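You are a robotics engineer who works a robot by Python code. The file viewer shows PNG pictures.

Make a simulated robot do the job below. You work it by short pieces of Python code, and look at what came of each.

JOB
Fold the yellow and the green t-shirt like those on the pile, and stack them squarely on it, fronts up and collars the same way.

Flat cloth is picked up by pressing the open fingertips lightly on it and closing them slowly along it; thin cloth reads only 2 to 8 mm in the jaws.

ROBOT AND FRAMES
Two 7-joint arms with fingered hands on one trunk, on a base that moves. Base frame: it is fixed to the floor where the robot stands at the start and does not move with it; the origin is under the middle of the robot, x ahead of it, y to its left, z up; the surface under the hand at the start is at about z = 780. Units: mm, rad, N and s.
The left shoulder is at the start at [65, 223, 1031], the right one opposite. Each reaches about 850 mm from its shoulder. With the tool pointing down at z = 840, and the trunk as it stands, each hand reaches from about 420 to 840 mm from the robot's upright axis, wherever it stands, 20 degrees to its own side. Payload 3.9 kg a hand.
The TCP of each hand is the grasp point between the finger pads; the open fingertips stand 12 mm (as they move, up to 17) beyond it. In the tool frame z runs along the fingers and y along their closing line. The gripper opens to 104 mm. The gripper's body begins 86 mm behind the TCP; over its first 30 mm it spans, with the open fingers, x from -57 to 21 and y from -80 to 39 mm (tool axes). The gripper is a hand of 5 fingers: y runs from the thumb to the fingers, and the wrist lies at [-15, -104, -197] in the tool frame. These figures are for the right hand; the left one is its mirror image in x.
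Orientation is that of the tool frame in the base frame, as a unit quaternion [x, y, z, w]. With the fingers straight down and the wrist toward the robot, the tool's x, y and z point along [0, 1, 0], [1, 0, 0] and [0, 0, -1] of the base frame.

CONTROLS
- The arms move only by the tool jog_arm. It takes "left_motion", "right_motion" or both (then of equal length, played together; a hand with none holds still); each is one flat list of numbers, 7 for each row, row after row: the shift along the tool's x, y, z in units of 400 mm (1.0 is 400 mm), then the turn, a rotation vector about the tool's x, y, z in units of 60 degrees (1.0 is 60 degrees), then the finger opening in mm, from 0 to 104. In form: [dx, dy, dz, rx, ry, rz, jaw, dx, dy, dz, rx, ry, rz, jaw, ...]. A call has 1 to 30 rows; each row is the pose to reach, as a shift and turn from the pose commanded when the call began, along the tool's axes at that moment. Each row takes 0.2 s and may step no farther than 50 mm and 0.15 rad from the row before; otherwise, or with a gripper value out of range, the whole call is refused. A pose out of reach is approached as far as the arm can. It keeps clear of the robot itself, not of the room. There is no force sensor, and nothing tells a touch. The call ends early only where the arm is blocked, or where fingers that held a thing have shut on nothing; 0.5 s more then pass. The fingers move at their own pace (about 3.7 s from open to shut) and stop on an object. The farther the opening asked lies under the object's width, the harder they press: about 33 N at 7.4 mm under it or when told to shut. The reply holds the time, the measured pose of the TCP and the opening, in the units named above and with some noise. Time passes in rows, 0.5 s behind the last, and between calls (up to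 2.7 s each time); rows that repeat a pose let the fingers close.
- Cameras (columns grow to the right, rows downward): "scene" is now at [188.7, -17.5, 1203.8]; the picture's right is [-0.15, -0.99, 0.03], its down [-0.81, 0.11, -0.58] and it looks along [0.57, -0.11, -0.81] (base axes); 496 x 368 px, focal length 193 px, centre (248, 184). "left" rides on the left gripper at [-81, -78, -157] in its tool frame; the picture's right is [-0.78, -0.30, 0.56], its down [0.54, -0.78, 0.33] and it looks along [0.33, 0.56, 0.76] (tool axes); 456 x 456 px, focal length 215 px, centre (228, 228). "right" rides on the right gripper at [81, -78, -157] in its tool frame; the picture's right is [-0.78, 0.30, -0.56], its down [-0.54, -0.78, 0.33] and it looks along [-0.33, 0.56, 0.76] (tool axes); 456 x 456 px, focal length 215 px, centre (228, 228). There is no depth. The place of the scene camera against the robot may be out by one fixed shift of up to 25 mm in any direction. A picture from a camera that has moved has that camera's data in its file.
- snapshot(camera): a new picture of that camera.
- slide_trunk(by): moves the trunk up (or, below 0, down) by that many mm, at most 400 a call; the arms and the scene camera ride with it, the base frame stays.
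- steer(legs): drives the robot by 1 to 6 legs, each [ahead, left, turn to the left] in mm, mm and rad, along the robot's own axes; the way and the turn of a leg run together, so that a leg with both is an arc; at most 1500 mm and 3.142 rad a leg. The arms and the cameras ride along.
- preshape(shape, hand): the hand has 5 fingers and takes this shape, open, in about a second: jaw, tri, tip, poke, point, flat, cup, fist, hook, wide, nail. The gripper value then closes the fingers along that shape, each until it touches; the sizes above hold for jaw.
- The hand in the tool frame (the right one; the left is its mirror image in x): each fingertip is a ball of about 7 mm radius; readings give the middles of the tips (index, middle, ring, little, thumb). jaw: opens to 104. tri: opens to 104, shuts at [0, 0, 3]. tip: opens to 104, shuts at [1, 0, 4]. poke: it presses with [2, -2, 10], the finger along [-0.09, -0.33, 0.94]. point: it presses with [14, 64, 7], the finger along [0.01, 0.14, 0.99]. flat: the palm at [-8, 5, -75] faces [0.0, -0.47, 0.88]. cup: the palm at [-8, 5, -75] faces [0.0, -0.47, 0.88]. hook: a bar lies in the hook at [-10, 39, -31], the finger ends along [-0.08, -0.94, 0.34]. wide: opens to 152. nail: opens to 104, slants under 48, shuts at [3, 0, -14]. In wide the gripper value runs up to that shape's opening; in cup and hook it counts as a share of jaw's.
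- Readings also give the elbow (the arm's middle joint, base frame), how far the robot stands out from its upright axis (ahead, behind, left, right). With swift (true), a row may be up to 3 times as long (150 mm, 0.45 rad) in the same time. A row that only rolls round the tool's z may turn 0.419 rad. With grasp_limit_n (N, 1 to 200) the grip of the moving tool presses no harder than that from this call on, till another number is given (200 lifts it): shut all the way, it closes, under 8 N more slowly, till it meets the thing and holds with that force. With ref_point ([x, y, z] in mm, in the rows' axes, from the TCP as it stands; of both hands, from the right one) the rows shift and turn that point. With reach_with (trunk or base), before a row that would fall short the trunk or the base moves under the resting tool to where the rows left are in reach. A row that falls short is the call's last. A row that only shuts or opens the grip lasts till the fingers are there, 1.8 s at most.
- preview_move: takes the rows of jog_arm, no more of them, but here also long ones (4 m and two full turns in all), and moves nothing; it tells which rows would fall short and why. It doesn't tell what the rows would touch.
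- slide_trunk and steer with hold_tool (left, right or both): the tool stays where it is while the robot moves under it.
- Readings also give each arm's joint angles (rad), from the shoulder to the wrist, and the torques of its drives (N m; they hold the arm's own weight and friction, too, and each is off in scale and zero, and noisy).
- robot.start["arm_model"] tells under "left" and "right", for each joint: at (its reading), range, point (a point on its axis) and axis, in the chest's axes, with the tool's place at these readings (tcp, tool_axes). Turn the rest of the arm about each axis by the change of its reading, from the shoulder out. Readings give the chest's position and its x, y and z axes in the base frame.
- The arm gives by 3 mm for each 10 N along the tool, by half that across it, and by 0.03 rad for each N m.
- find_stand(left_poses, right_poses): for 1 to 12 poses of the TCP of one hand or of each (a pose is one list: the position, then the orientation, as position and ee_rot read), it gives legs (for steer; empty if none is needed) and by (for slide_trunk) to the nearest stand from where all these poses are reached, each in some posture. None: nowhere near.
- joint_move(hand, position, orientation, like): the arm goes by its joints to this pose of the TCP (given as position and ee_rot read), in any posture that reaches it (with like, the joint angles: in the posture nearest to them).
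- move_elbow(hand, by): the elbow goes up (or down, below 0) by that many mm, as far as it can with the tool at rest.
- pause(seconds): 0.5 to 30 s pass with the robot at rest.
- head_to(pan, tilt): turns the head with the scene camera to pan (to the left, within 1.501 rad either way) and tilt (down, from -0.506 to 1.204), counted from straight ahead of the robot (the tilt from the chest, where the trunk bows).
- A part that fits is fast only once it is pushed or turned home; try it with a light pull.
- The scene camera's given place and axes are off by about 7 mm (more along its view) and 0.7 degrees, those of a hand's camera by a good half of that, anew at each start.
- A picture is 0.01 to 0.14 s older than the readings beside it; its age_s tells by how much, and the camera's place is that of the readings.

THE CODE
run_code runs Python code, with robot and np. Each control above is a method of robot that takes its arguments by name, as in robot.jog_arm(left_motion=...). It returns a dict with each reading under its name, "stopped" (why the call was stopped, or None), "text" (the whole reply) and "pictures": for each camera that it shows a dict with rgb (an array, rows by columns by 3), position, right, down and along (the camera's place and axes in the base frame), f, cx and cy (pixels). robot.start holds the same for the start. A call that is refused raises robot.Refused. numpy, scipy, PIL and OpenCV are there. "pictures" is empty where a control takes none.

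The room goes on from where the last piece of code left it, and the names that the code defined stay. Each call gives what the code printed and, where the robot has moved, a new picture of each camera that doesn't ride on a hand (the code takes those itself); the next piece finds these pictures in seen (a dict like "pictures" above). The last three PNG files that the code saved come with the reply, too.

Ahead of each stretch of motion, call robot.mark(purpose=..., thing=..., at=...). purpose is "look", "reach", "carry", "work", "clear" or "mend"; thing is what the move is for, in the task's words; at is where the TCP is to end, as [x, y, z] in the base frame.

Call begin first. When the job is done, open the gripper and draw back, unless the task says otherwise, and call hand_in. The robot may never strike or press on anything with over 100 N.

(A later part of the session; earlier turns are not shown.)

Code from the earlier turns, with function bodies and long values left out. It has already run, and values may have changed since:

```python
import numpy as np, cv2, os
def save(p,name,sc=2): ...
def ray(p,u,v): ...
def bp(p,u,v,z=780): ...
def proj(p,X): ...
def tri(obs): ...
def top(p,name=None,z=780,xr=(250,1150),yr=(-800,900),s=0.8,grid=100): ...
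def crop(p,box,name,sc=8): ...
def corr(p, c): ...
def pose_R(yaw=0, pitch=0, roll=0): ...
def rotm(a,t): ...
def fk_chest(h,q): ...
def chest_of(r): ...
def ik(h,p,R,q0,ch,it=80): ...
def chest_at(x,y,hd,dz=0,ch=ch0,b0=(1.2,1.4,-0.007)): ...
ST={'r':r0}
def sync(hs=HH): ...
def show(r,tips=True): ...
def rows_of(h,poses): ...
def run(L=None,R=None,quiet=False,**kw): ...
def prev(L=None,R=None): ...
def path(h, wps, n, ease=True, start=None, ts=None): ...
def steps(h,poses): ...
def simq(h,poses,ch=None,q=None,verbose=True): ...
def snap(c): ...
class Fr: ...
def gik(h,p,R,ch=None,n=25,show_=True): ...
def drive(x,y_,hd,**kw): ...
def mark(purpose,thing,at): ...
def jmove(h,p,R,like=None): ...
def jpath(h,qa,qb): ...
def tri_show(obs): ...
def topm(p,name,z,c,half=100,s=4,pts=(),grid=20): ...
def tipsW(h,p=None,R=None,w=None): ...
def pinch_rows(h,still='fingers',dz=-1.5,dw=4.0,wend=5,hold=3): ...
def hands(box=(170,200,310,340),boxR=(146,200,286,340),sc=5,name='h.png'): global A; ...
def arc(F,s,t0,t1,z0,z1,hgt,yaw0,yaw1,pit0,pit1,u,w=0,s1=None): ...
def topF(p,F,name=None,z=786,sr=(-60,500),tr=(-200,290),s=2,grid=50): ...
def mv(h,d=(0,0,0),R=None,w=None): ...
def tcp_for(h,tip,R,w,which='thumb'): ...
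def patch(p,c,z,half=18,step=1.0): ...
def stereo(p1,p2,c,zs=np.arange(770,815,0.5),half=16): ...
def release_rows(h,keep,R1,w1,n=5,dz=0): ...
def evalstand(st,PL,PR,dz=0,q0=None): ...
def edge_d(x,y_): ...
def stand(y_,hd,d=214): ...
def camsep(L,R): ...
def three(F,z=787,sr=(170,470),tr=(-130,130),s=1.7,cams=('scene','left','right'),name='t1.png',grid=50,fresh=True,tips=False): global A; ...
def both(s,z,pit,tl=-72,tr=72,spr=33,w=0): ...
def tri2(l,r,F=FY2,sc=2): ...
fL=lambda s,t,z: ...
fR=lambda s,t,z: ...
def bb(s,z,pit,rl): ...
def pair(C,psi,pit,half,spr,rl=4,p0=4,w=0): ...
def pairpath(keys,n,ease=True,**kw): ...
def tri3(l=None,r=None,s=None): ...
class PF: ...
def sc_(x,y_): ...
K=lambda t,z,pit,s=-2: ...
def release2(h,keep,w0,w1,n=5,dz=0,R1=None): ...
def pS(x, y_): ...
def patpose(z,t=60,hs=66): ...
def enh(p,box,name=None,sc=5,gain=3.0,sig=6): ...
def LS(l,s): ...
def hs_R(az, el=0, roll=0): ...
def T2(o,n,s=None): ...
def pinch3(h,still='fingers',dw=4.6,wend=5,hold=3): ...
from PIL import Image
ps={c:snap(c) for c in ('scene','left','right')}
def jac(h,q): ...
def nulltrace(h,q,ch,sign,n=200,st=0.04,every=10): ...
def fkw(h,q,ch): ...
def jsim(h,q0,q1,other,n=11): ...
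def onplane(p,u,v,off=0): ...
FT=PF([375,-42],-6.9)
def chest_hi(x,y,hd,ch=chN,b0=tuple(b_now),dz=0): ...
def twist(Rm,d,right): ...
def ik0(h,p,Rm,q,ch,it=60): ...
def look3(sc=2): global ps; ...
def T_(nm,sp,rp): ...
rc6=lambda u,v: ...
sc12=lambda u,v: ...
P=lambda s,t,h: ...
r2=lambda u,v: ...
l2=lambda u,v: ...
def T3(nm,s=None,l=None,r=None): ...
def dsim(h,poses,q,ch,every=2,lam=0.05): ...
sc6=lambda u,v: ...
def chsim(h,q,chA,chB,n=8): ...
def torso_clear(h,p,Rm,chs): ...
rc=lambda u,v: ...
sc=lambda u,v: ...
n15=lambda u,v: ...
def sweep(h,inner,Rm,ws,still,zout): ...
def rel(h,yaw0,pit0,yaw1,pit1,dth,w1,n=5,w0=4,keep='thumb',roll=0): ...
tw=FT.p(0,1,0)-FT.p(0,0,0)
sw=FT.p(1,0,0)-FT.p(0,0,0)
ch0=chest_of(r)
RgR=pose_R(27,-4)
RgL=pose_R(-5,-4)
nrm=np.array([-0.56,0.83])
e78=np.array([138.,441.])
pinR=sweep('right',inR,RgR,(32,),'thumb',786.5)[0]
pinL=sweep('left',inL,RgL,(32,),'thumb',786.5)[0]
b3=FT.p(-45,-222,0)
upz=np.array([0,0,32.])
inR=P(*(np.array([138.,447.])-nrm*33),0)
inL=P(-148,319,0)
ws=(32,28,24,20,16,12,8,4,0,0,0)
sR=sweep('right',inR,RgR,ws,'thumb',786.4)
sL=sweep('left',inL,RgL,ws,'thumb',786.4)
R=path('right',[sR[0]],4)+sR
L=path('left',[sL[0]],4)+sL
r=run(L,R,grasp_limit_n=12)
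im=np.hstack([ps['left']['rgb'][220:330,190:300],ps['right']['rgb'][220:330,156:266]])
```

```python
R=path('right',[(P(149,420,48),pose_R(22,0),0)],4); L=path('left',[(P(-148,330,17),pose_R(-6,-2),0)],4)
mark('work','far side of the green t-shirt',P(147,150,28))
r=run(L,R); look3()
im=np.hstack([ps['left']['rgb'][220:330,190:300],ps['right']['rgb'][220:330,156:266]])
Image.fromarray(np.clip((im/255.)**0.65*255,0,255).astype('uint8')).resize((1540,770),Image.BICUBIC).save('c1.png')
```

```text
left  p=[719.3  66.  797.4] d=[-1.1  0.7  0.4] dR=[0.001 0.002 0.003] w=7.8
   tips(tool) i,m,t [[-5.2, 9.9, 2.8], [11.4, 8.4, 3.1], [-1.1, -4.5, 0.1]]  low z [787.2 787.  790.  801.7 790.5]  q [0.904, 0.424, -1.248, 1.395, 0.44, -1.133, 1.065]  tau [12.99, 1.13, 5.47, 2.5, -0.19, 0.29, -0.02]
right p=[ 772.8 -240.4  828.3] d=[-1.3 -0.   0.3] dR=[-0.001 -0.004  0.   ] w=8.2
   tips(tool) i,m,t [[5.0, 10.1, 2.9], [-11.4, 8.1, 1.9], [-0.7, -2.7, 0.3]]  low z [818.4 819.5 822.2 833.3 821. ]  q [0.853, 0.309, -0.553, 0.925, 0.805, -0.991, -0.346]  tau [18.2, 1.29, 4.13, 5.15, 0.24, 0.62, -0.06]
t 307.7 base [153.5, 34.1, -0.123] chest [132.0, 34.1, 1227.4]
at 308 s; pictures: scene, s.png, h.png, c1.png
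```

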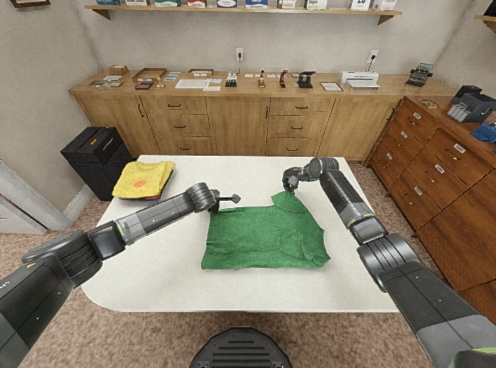

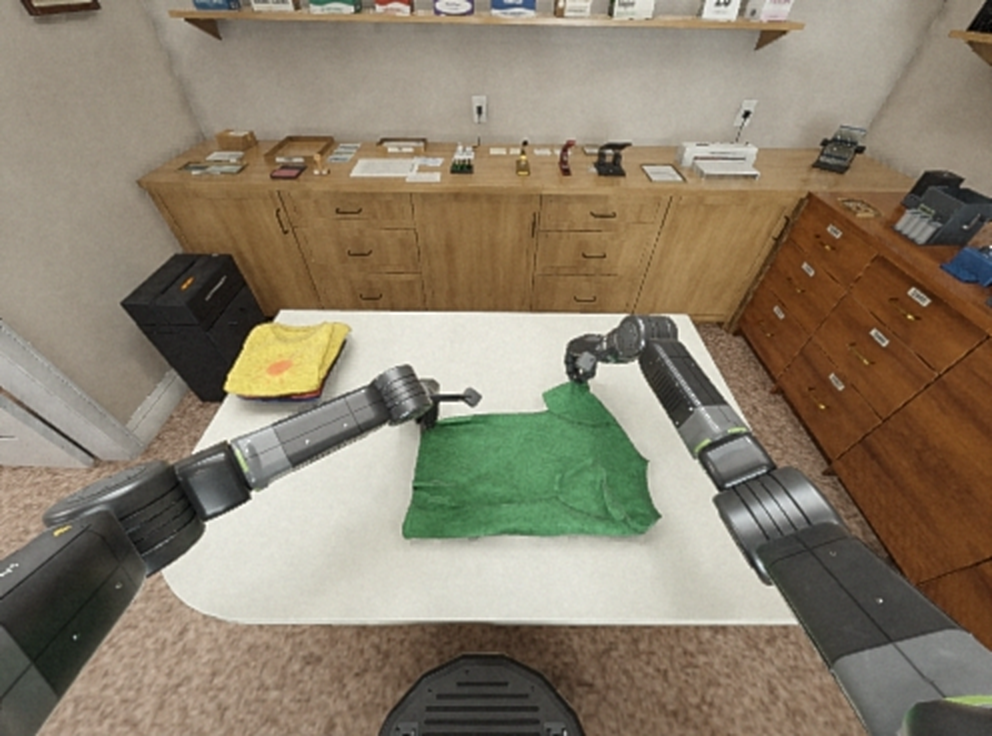

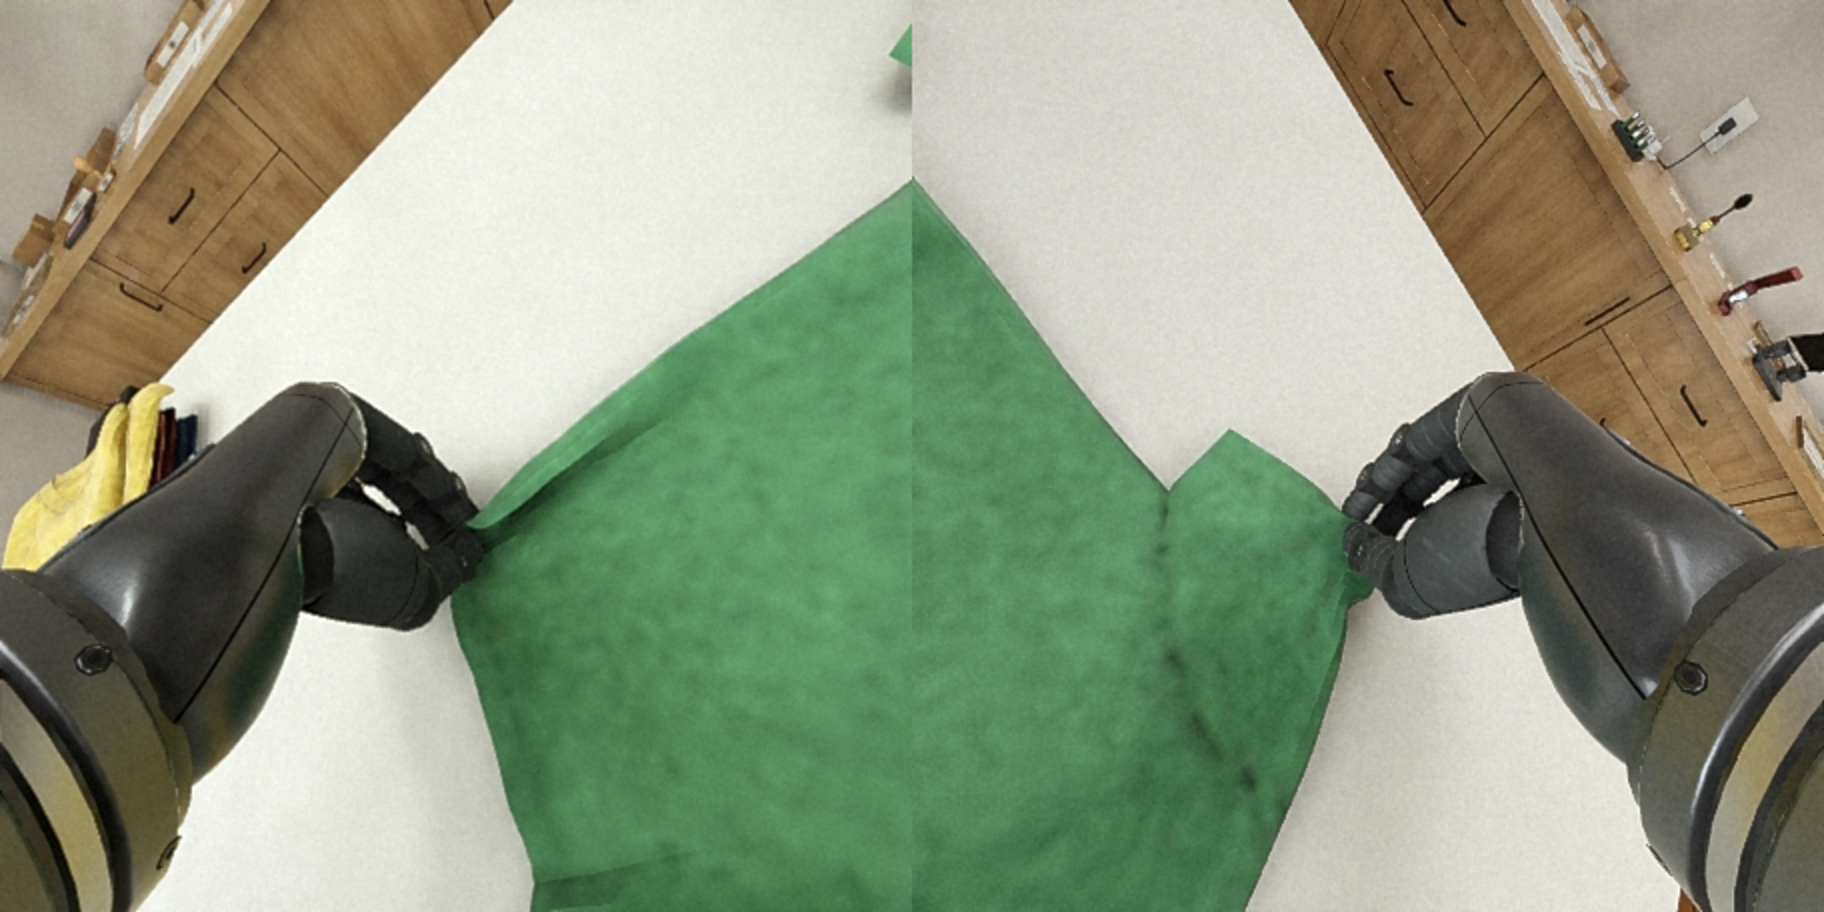

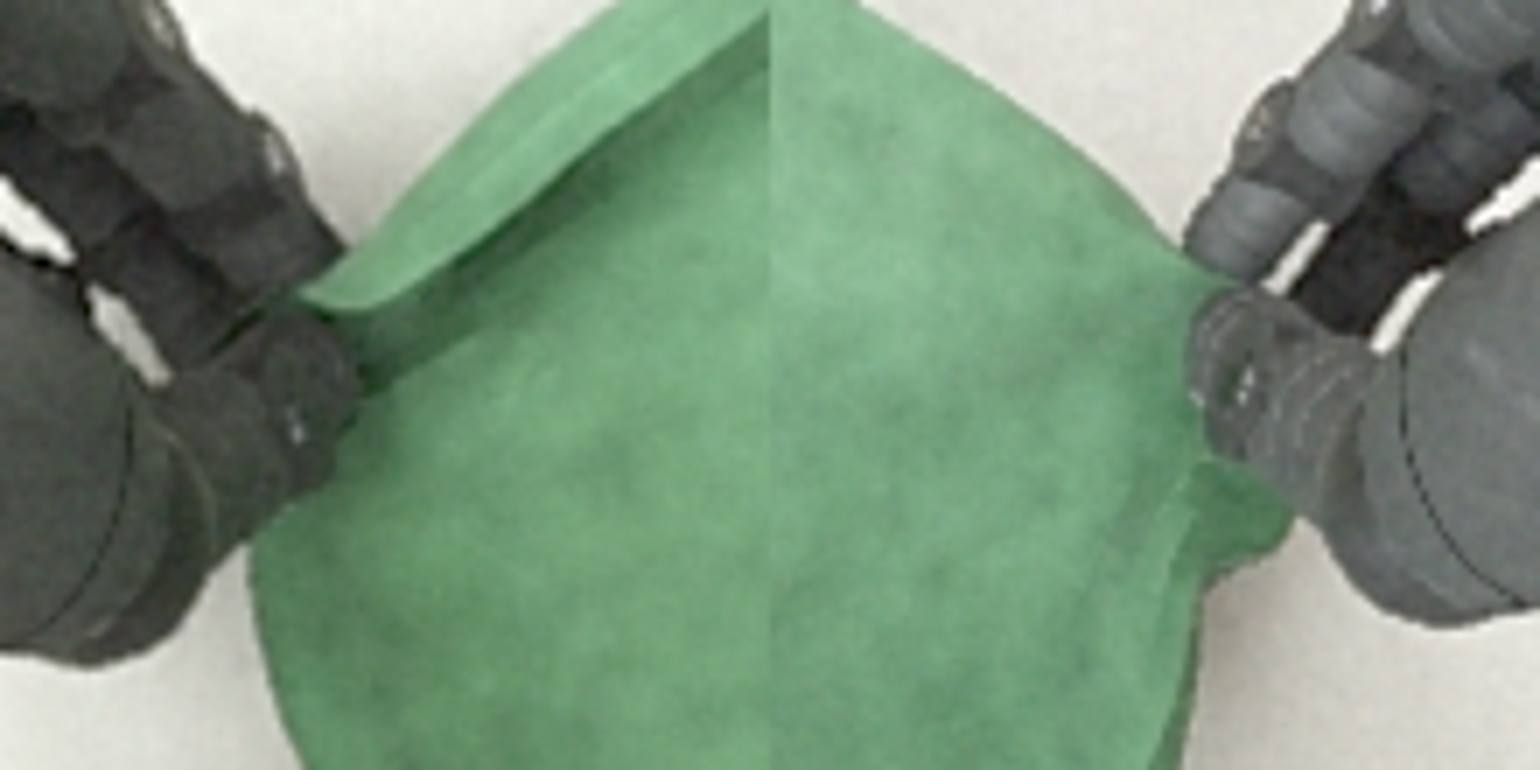

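```python
Rw=[(P(148,385,92),pose_R(14,4),0),(P(147,330,120),pose_R(3,10),0),(P(146,270,120),pose_R(-9,16),0),(P(145,215,92),pose_R(-20,22),0),(P(145,178,56),pose_R(-27,26),0)]
Lw=[(P(-148,328,24),pose_R(-6,1),0),(P(-148,316,36),pose_R(-7,7),0),(P(-148,297,43),pose_R(-7,14),0),(P(-148,277,39),pose_R(-7,21),0),(P(-148,263,29),pose_R(-7,26),0)]
ts=[0.2,0.41,0.62,0.83,1.0]
L=path('left',Lw,16,ts=ts); R=path('right',Rw,16,ts=ts)
print(steps('left',L),steps('right',R),[camsep(a,b) for a,b in zip(L,R)][::3])
r=run(L,R); look3()
topF(ps['scene'],FT,'t1.png',z=789,sr=(-220,330),tr=(60,380),s=2.4)
```

```text
(np.float64(7.9224971265711055), 0.04632235595013697) (np.float64(22.908022375910498), 0.08802890892908678) [np.float64(190.0), np.float64(183.0), np.float64(170.0), np.float64(147.0), np.float64(119.0), np.float64(104.0)]
left  p=[652.9  74.4 809.4] d=[-1.   1.1  0.4] dR=[-0.     0.001  0.003] w=7.8
   tips(tool) i,m,t [[-5.2, 9.9, 2.8], [11.4, 8.4, 3.1], [-1.1, -4.5, 0.1]]  low z [804.2 803.3 804.5 816.1 800.3]  q [0.618, 0.581, -1.323, 1.798, -0.377, -1.157, 1.51]  tau [9.44, 1.78, 5.29, 3.67, -0.59, 0.2, 0.11]
right p=[ 532.6 -207.6  836.3] d=[-1.7 -0.3  0.3] dR=[-0.004 -0.002 -0.   ] w=8.0
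   tips(tool) i,m,t [[5.0, 10.1, 2.9], [-11.1, 9.5, 2.1], [-0.7, -2.7, 0.3]]  low z [831.1 831.6 832.7 843.1 827.8]  q [-0.126, 0.333, -0.545, 2.108, -0.721, -1.203, 1.066]  tau [4.94, 1.73, 2.35, 5.84, -0.87, 0.44, 0.05]
t 315.3 base [153.4, 34.2, -0.123] chest [129.4, 34.9, 1227.6]
at 315 s; pictures: scene, s.png, h.png, t1.png
```

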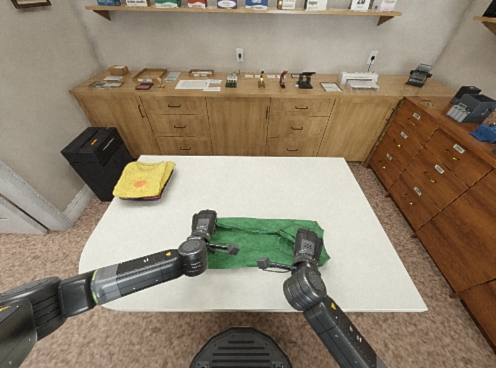

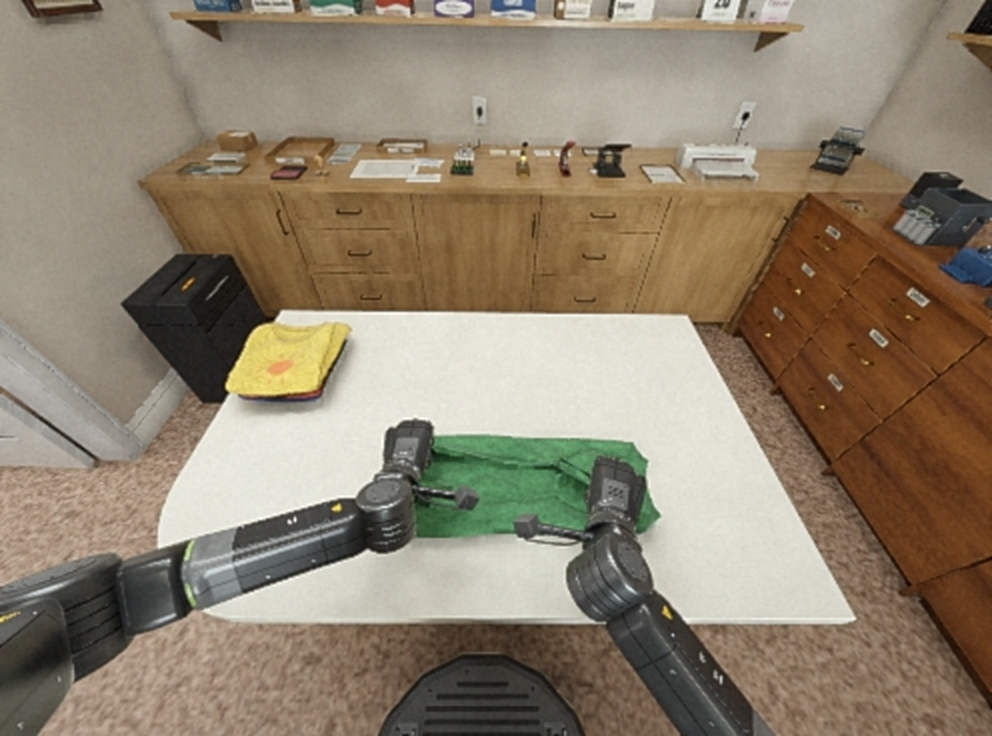

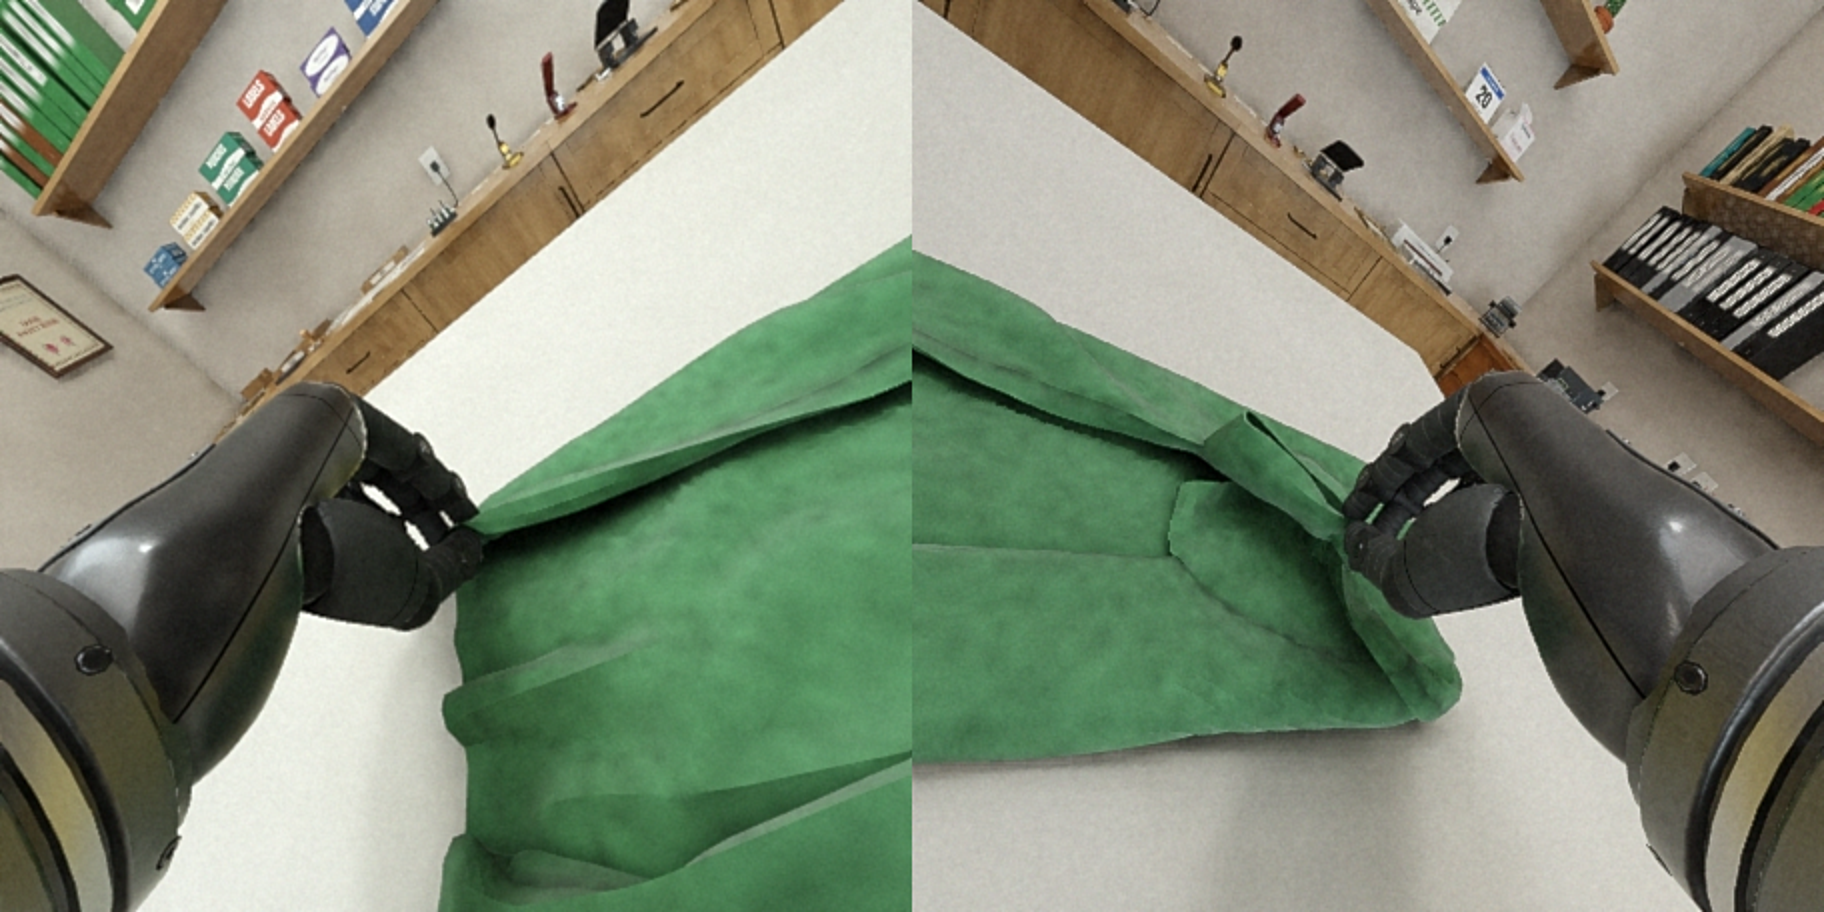

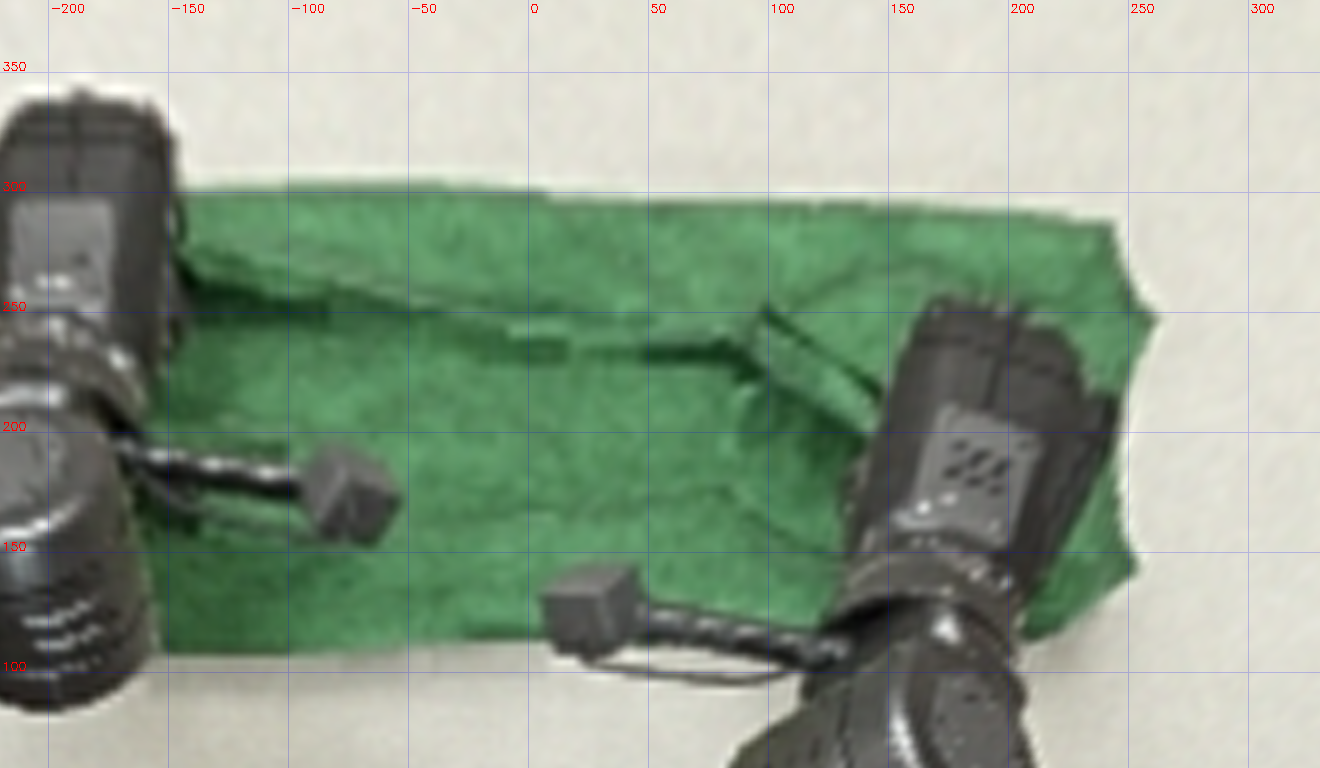

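```python
L=path('left',[(P(-150,243,22),pose_R(-7,28),0)],6); R=path('right',[(P(152,164,31),pose_R(-32,35),0)],6)
r=ST['r']; dsim('right',R,r['right_joint angles'],chest_of(r),3)
print(camsep(L[-1],R[-1]))
r=run(L,R); look3()
topF(ps['scene'],FT,'t1.png',z=789,sr=(-220,330),tr=(60,380),s=2.4)
```

```text
right 2 [-0.17  0.31 -0.56  2.04 -0.89 -1.15  1.2 ] 0.0 [  90. -276.  915.]
right 5 [-0.21  0.29 -0.58  1.97 -1.07 -1.12  1.34] 0.0 [  78. -267.  915.]
93.0
left  p=[633.5  78.6 802.5] d=[-0.8  0.9  0.5] dR=[ 0.001 -0.004  0.001] w=7.8
   tips(tool) i,m,t [[-5.2, 9.9, 2.8], [11.4, 8.4, 3.1], [-1.1, -4.5, 0.1]]  low z [797.7 796.8 797.9 809.3 793.3]  q [0.559, 0.597, -1.335, 1.827, -0.489, -1.171, 1.56]  tau [8.5, 2.6, 5.44, 3.25, -0.62, -0.1, 0.0]
right p=[ 517.6 -211.8  811.8] d=[-2.   0.8  0.8] dR=[ 0.001 -0.005 -0.001] w=8.0
   tips(tool) i,m,t [[5.0, 10.1, 2.9], [-11.1, 9.5, 2.1], [-0.7, -2.7, 0.3]]  low z [808.3 808.5 808.8 818.2 803. ]  q [-0.22, 0.288, -0.578, 1.981, -1.086, -1.122, 1.349]  tau [3.0, 0.7, 1.38, 6.07, -1.2, 0.24, 0.08]
t 317.0 base [153.5, 34.1, -0.123] chest [129.0, 35.1, 1227.6]
at 317 s; pictures: scene, s.png, h.png, t1.png
```

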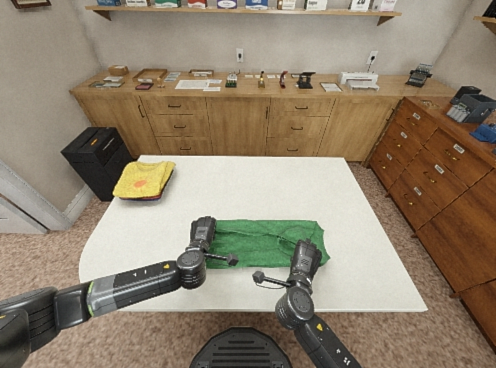

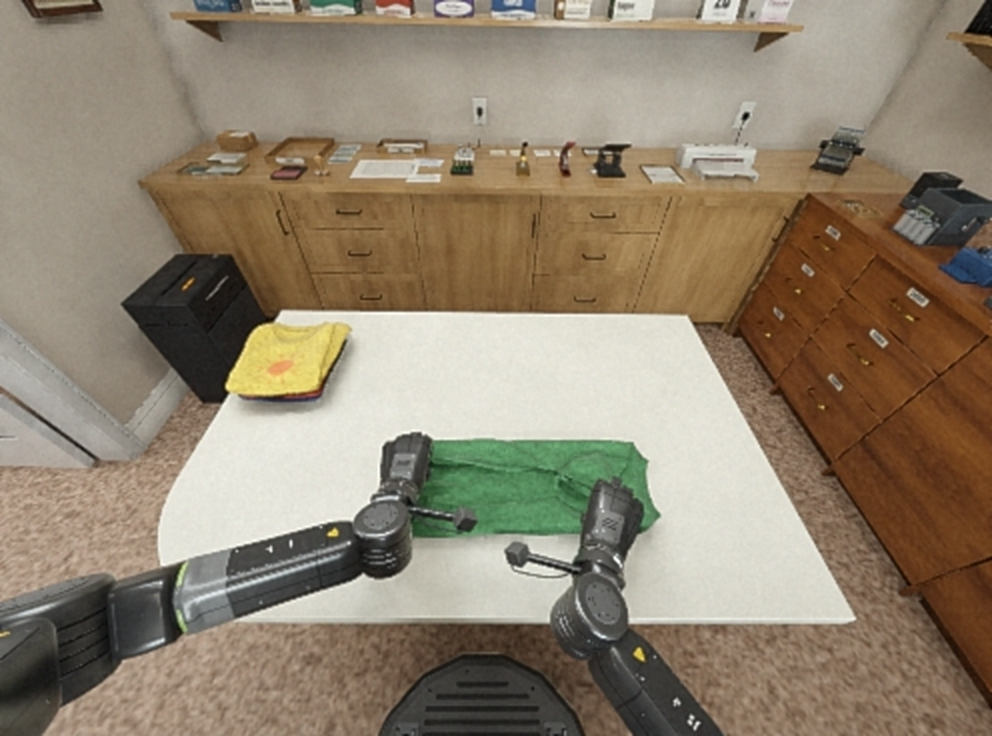

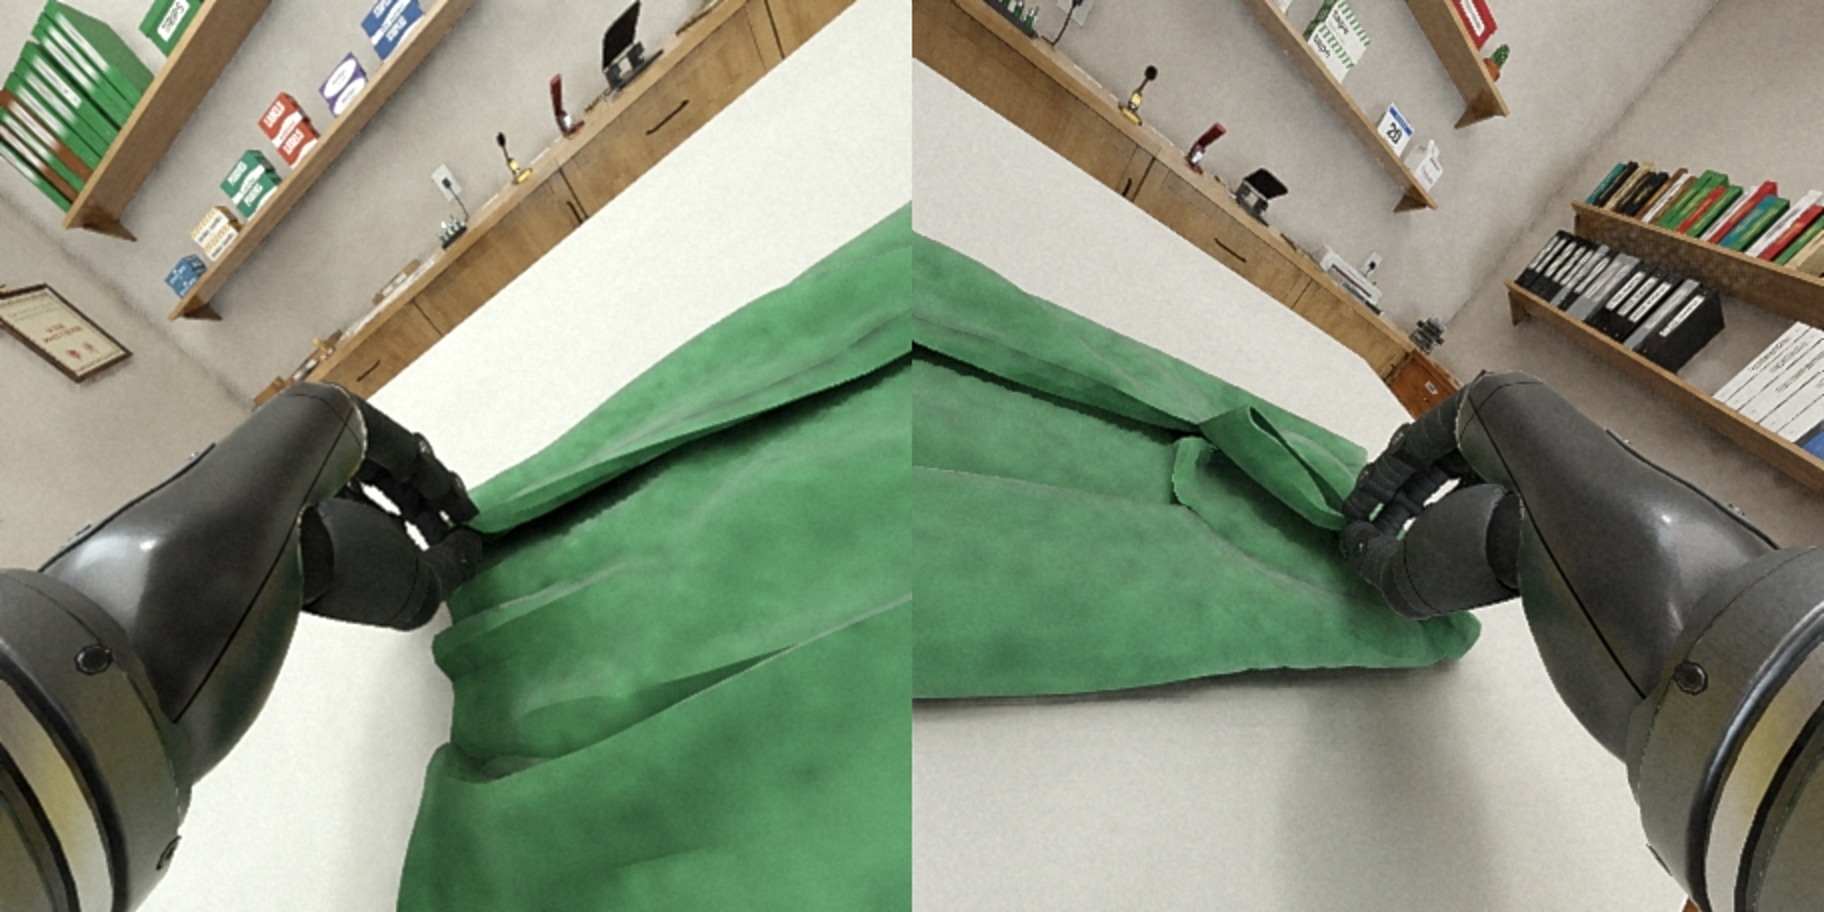

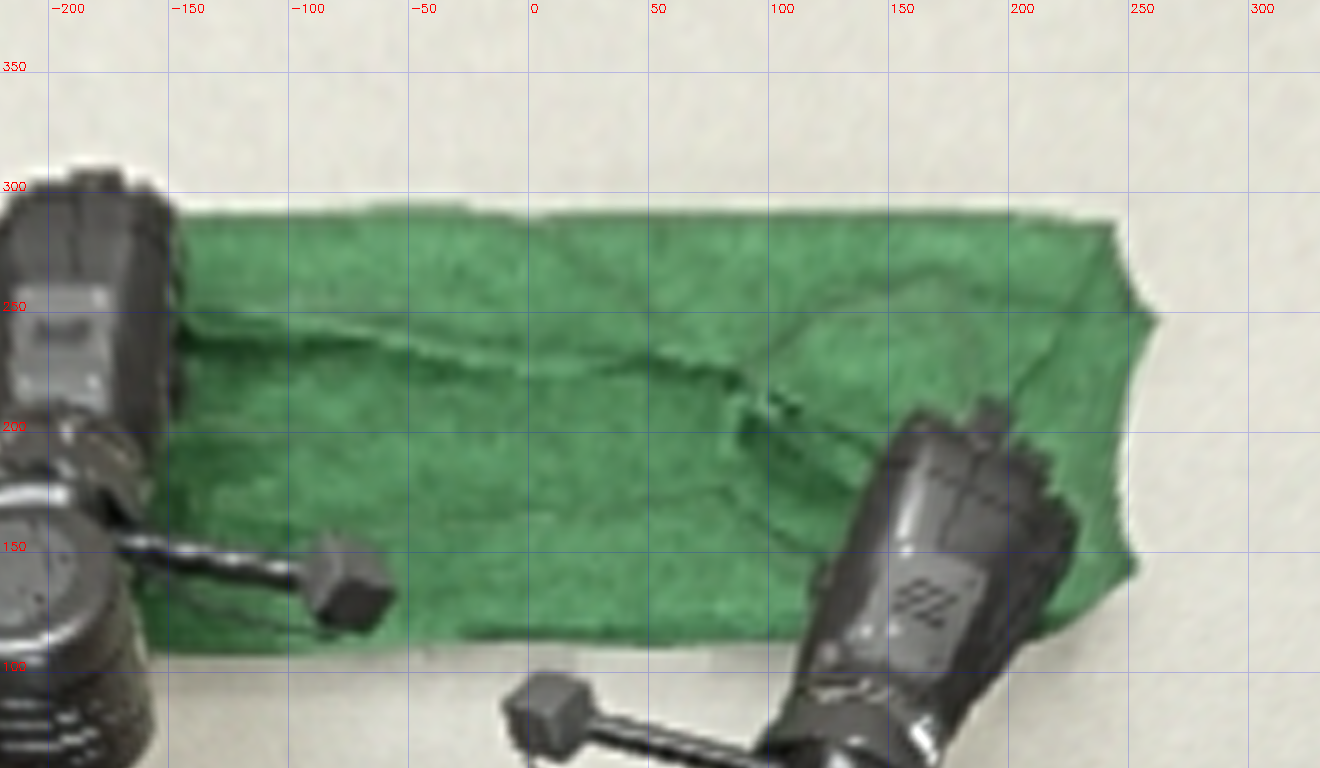

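```python
aL=rel('left',-7,28,-7,0,-tw*12+np.array([0,0,-4.]),30,n=6,w0=7,keep='fingers')
dR=-0.9*tw-0.43*sw
aR=rel('right',-32,35,-32,2,dR*10+np.array([0,0,-5.]),30,n=6,w0=7,keep='fingers')
for i,dz in enumerate((2,3,3,2,1,0)): aL[i]=(aL[i][0]+np.array([0,0,dz]),aL[i][1],aL[i][2]); aR[i]=(aR[i][0]+np.array([0,0,dz]),aR[i][1],aR[i][2])
for h,a in (('left',aL),('right',aR)):
    for p_,Rm,w in a: print(h,FT.st(p_).round(),round(p_[2]-780,1),round(w),[(FT.st(x).round().tolist(),round(float(x[2])-787,1)) for x in tipsW(h,p_,Rm,w)][::2])
bL=path('left',[(aL[-1][0]+np.array([0,0,35.])-tw*4,pose_R(-3,0),32),(P(-165,170,90),pose_R(22,-2),34)],9,start=aL[-1])
bR=path('right',[(aR[-1][0]+np.array([0,0,35.]),pose_R(-24,0),32),(P(120,200,100),pose_R(15,-2),34)],9,start=aR[-1])
L=aL+bL; R=aR+bR
print(steps('left',L),steps('right',R),[camsep(a,b) for a,b in zip(L,R)][::2])
r=ST['r']; dsim('right',R,r['right_joint angles'],chest_of(r),3); dsim('left',L,r['left_joint angles'],chest_of(r),5)
```

```text
left [-150.  238.] 22.8 14 [([-144.0, 252.0], 17.7), ([-150.0, 225.0], 7.1)]
left [-150.  234.] 23.8 17 [([-144.0, 250.0], 18.1), ([-150.0, 219.0], 8.7)]
left [-150.  230.] 24.1 20 [([-144.0, 248.0], 17.4), ([-150.0, 214.0], 9.8)]
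left [-150.  227.] 23.6 24 [([-144.0, 246.0], 15.7), ([-150.0, 208.0], 10.4)]
left [-150.  224.] 23.4 27 [([-144.0, 244.0], 14.1), ([-150.0, 202.0], 11.7)]
left [-150.  220.] 23.4 30 [([-144.0, 242.0], 12.4), ([-150.0, 197.0], 13.4)]
right [150. 160.] 31.5 14 [([150.0, 175.0], 27.9), ([145.0, 149.0], 14.4)]
right [148. 156.] 32.4 17 [([150.0, 173.0], 28.1), ([142.0, 144.0], 15.8)]
right [147. 153.] 32.6 20 [([149.0, 172.0], 27.2), ([140.0, 139.0], 16.9)]
right [146. 150.] 32.1 24 [([148.0, 170.0], 25.4), ([138.0, 134.0], 17.7)]
right [144. 148.] 31.9 27 [([148.0, 169.0], 23.6), ([135.0, 129.0], 19.1)]
right [143. 145.] 32.0 30 [([147.0, 167.0], 21.7), ([133.0, 124.0], 21.2)]
(np.float64(17.057721853307584), 0.08144869842640215) (np.float64(17.532574473558725), 0.11377047596795671) [np.float64(94.0), np.float64(99.0), np.float64(106.0), np.float64(114.0), np.float64(124.0), np.float64(132.0), np.float64(135.0), np.float64(138.0)]
right 2 [-0.16  0.26 -0.5   2.1  -0.66 -1.29  1.03] 0.0 [  96. -262.  910.]
right 5 [-0.05  0.23 -0.4   2.12 -0.33 -1.53  0.83] 0.0 [ 131. -256.  906.]
right 8 [ 0.03  0.31 -0.35  2.23 -0.06 -1.61  0.62] 0.0 [ 153. -286.  914.]
right 11 [ 0.15  0.4  -0.32  2.18  0.26 -1.56  0.37] 0.0 [ 186. -319.  929.]
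right 14 [ 0.28  0.43 -0.35  2.05  0.47 -1.5   0.16] 0.0 [ 221. -332.  943.]
left 4 [ 0.7   0.59 -1.27  1.86  0.14 -1.28  1.28] 0.0 [ 398.  395. 1014.]
left 9 [ 0.76  0.56 -1.2   1.96  0.27 -1.57  1.35] 0.0 [ 414.  384. 1023.]
left 14 [ 0.71  0.5  -1.14  2.06  0.23 -1.91  1.61] 0.0 [ 407.  369. 1006.]
at 317 s; pictures: none, as the robot has not moved
```

```python
look3()
r=ST['r']
for k,v in r.items():
    if k not in('text','pictures'): print(k,v)
for i in (0,4,7,10,14): print(i,np.round(FT.st(L[i][0])),L[i][0][2].round(),L[i][2],np.round(FT.st(R[i][0])),R[i][0][2].round(),R[i][2])
topF(ps['scene'],FT,'t.png',786,(-260,340),(0,400),2)
```

```text
stopped None
t 317.0
left_position [633.5, 78.6, 802.5]
left_ee_rot [0.726, 0.643, 0.162, 0.182]
left_grip_width 7.8
left_shape jaw
left_fingertips [[-5.2, 9.9, 2.8], [11.4, 8.4, 3.1], [26.2, 5.3, 0.2], [41.6, 7.6, -11.5], [-1.1, -4.5, 0.1]]
left_joint angles [0.559, 0.597, -1.335, 1.827, -0.489, -1.171, 1.56]
left_joint torques [8.5, 2.6, 5.44, 3.25, -0.62, -0.1, 0.0]
left_elbow [367.0, 400.0, 990.0]
right_position [517.6, -211.8, 811.8]
right_ee_rot [0.834, 0.461, 0.148, 0.264]
right_grip_width 8.0
right_shape jaw
right_fingertips [[5.0, 10.1, 2.9], [-11.1, 9.5, 2.1], [-27.1, 5.9, -0.8], [-43.2, 6.7, -11.9], [-0.7, -2.7, 0.3]]
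right_joint angles [-0.22, 0.288, -0.578, 1.981, -1.086, -1.122, 1.349]
right_joint torques [3.0, 0.7, 1.38, 6.07, -1.2, 0.24, 0.08]
right_elbow [76.0, -267.0, 915.0]
left joints allow a turn about the tool's z of [1.92, -2.269]
right joints allow a turn about the tool's z of [0.698, -5.76]
trunk travel left (down, up) [-342.0, 50.0]
robot x, y, heading [153.5, 34.1, -0.123]
stands out [500.0, 340.0, 460.0, 380.0]
chest position [129.0, 35.1, 1227.6]
chest axes [[0.9925, -0.1218, -0.0097], [0.1218, 0.9926, -0.0002], [0.0096, -0.0009, 1.0]]
head pan, tilt [-0.002, 0.799]
0 [-150.  238.] 803.0 14.166666666666666 [150. 160.] 811.0 14.166666666666666
4 [-150.  224.] 803.0 26.833333333333336 [144. 148.] 812.0 26.833333333333336
7 [-150.  217.] 835.0 31.780517687197424 [143. 145.] 847.0 31.99937081571775
10 [-154.  202.] 860.0 33.341875536423096 [137. 159.] 871.0 33.43572053467148
14 [-165.  170.] 870.0 34.0 [120. 200.] 880.0 34.00000000000001
at 317 s; pictures: s.png, h.png, t.png
```

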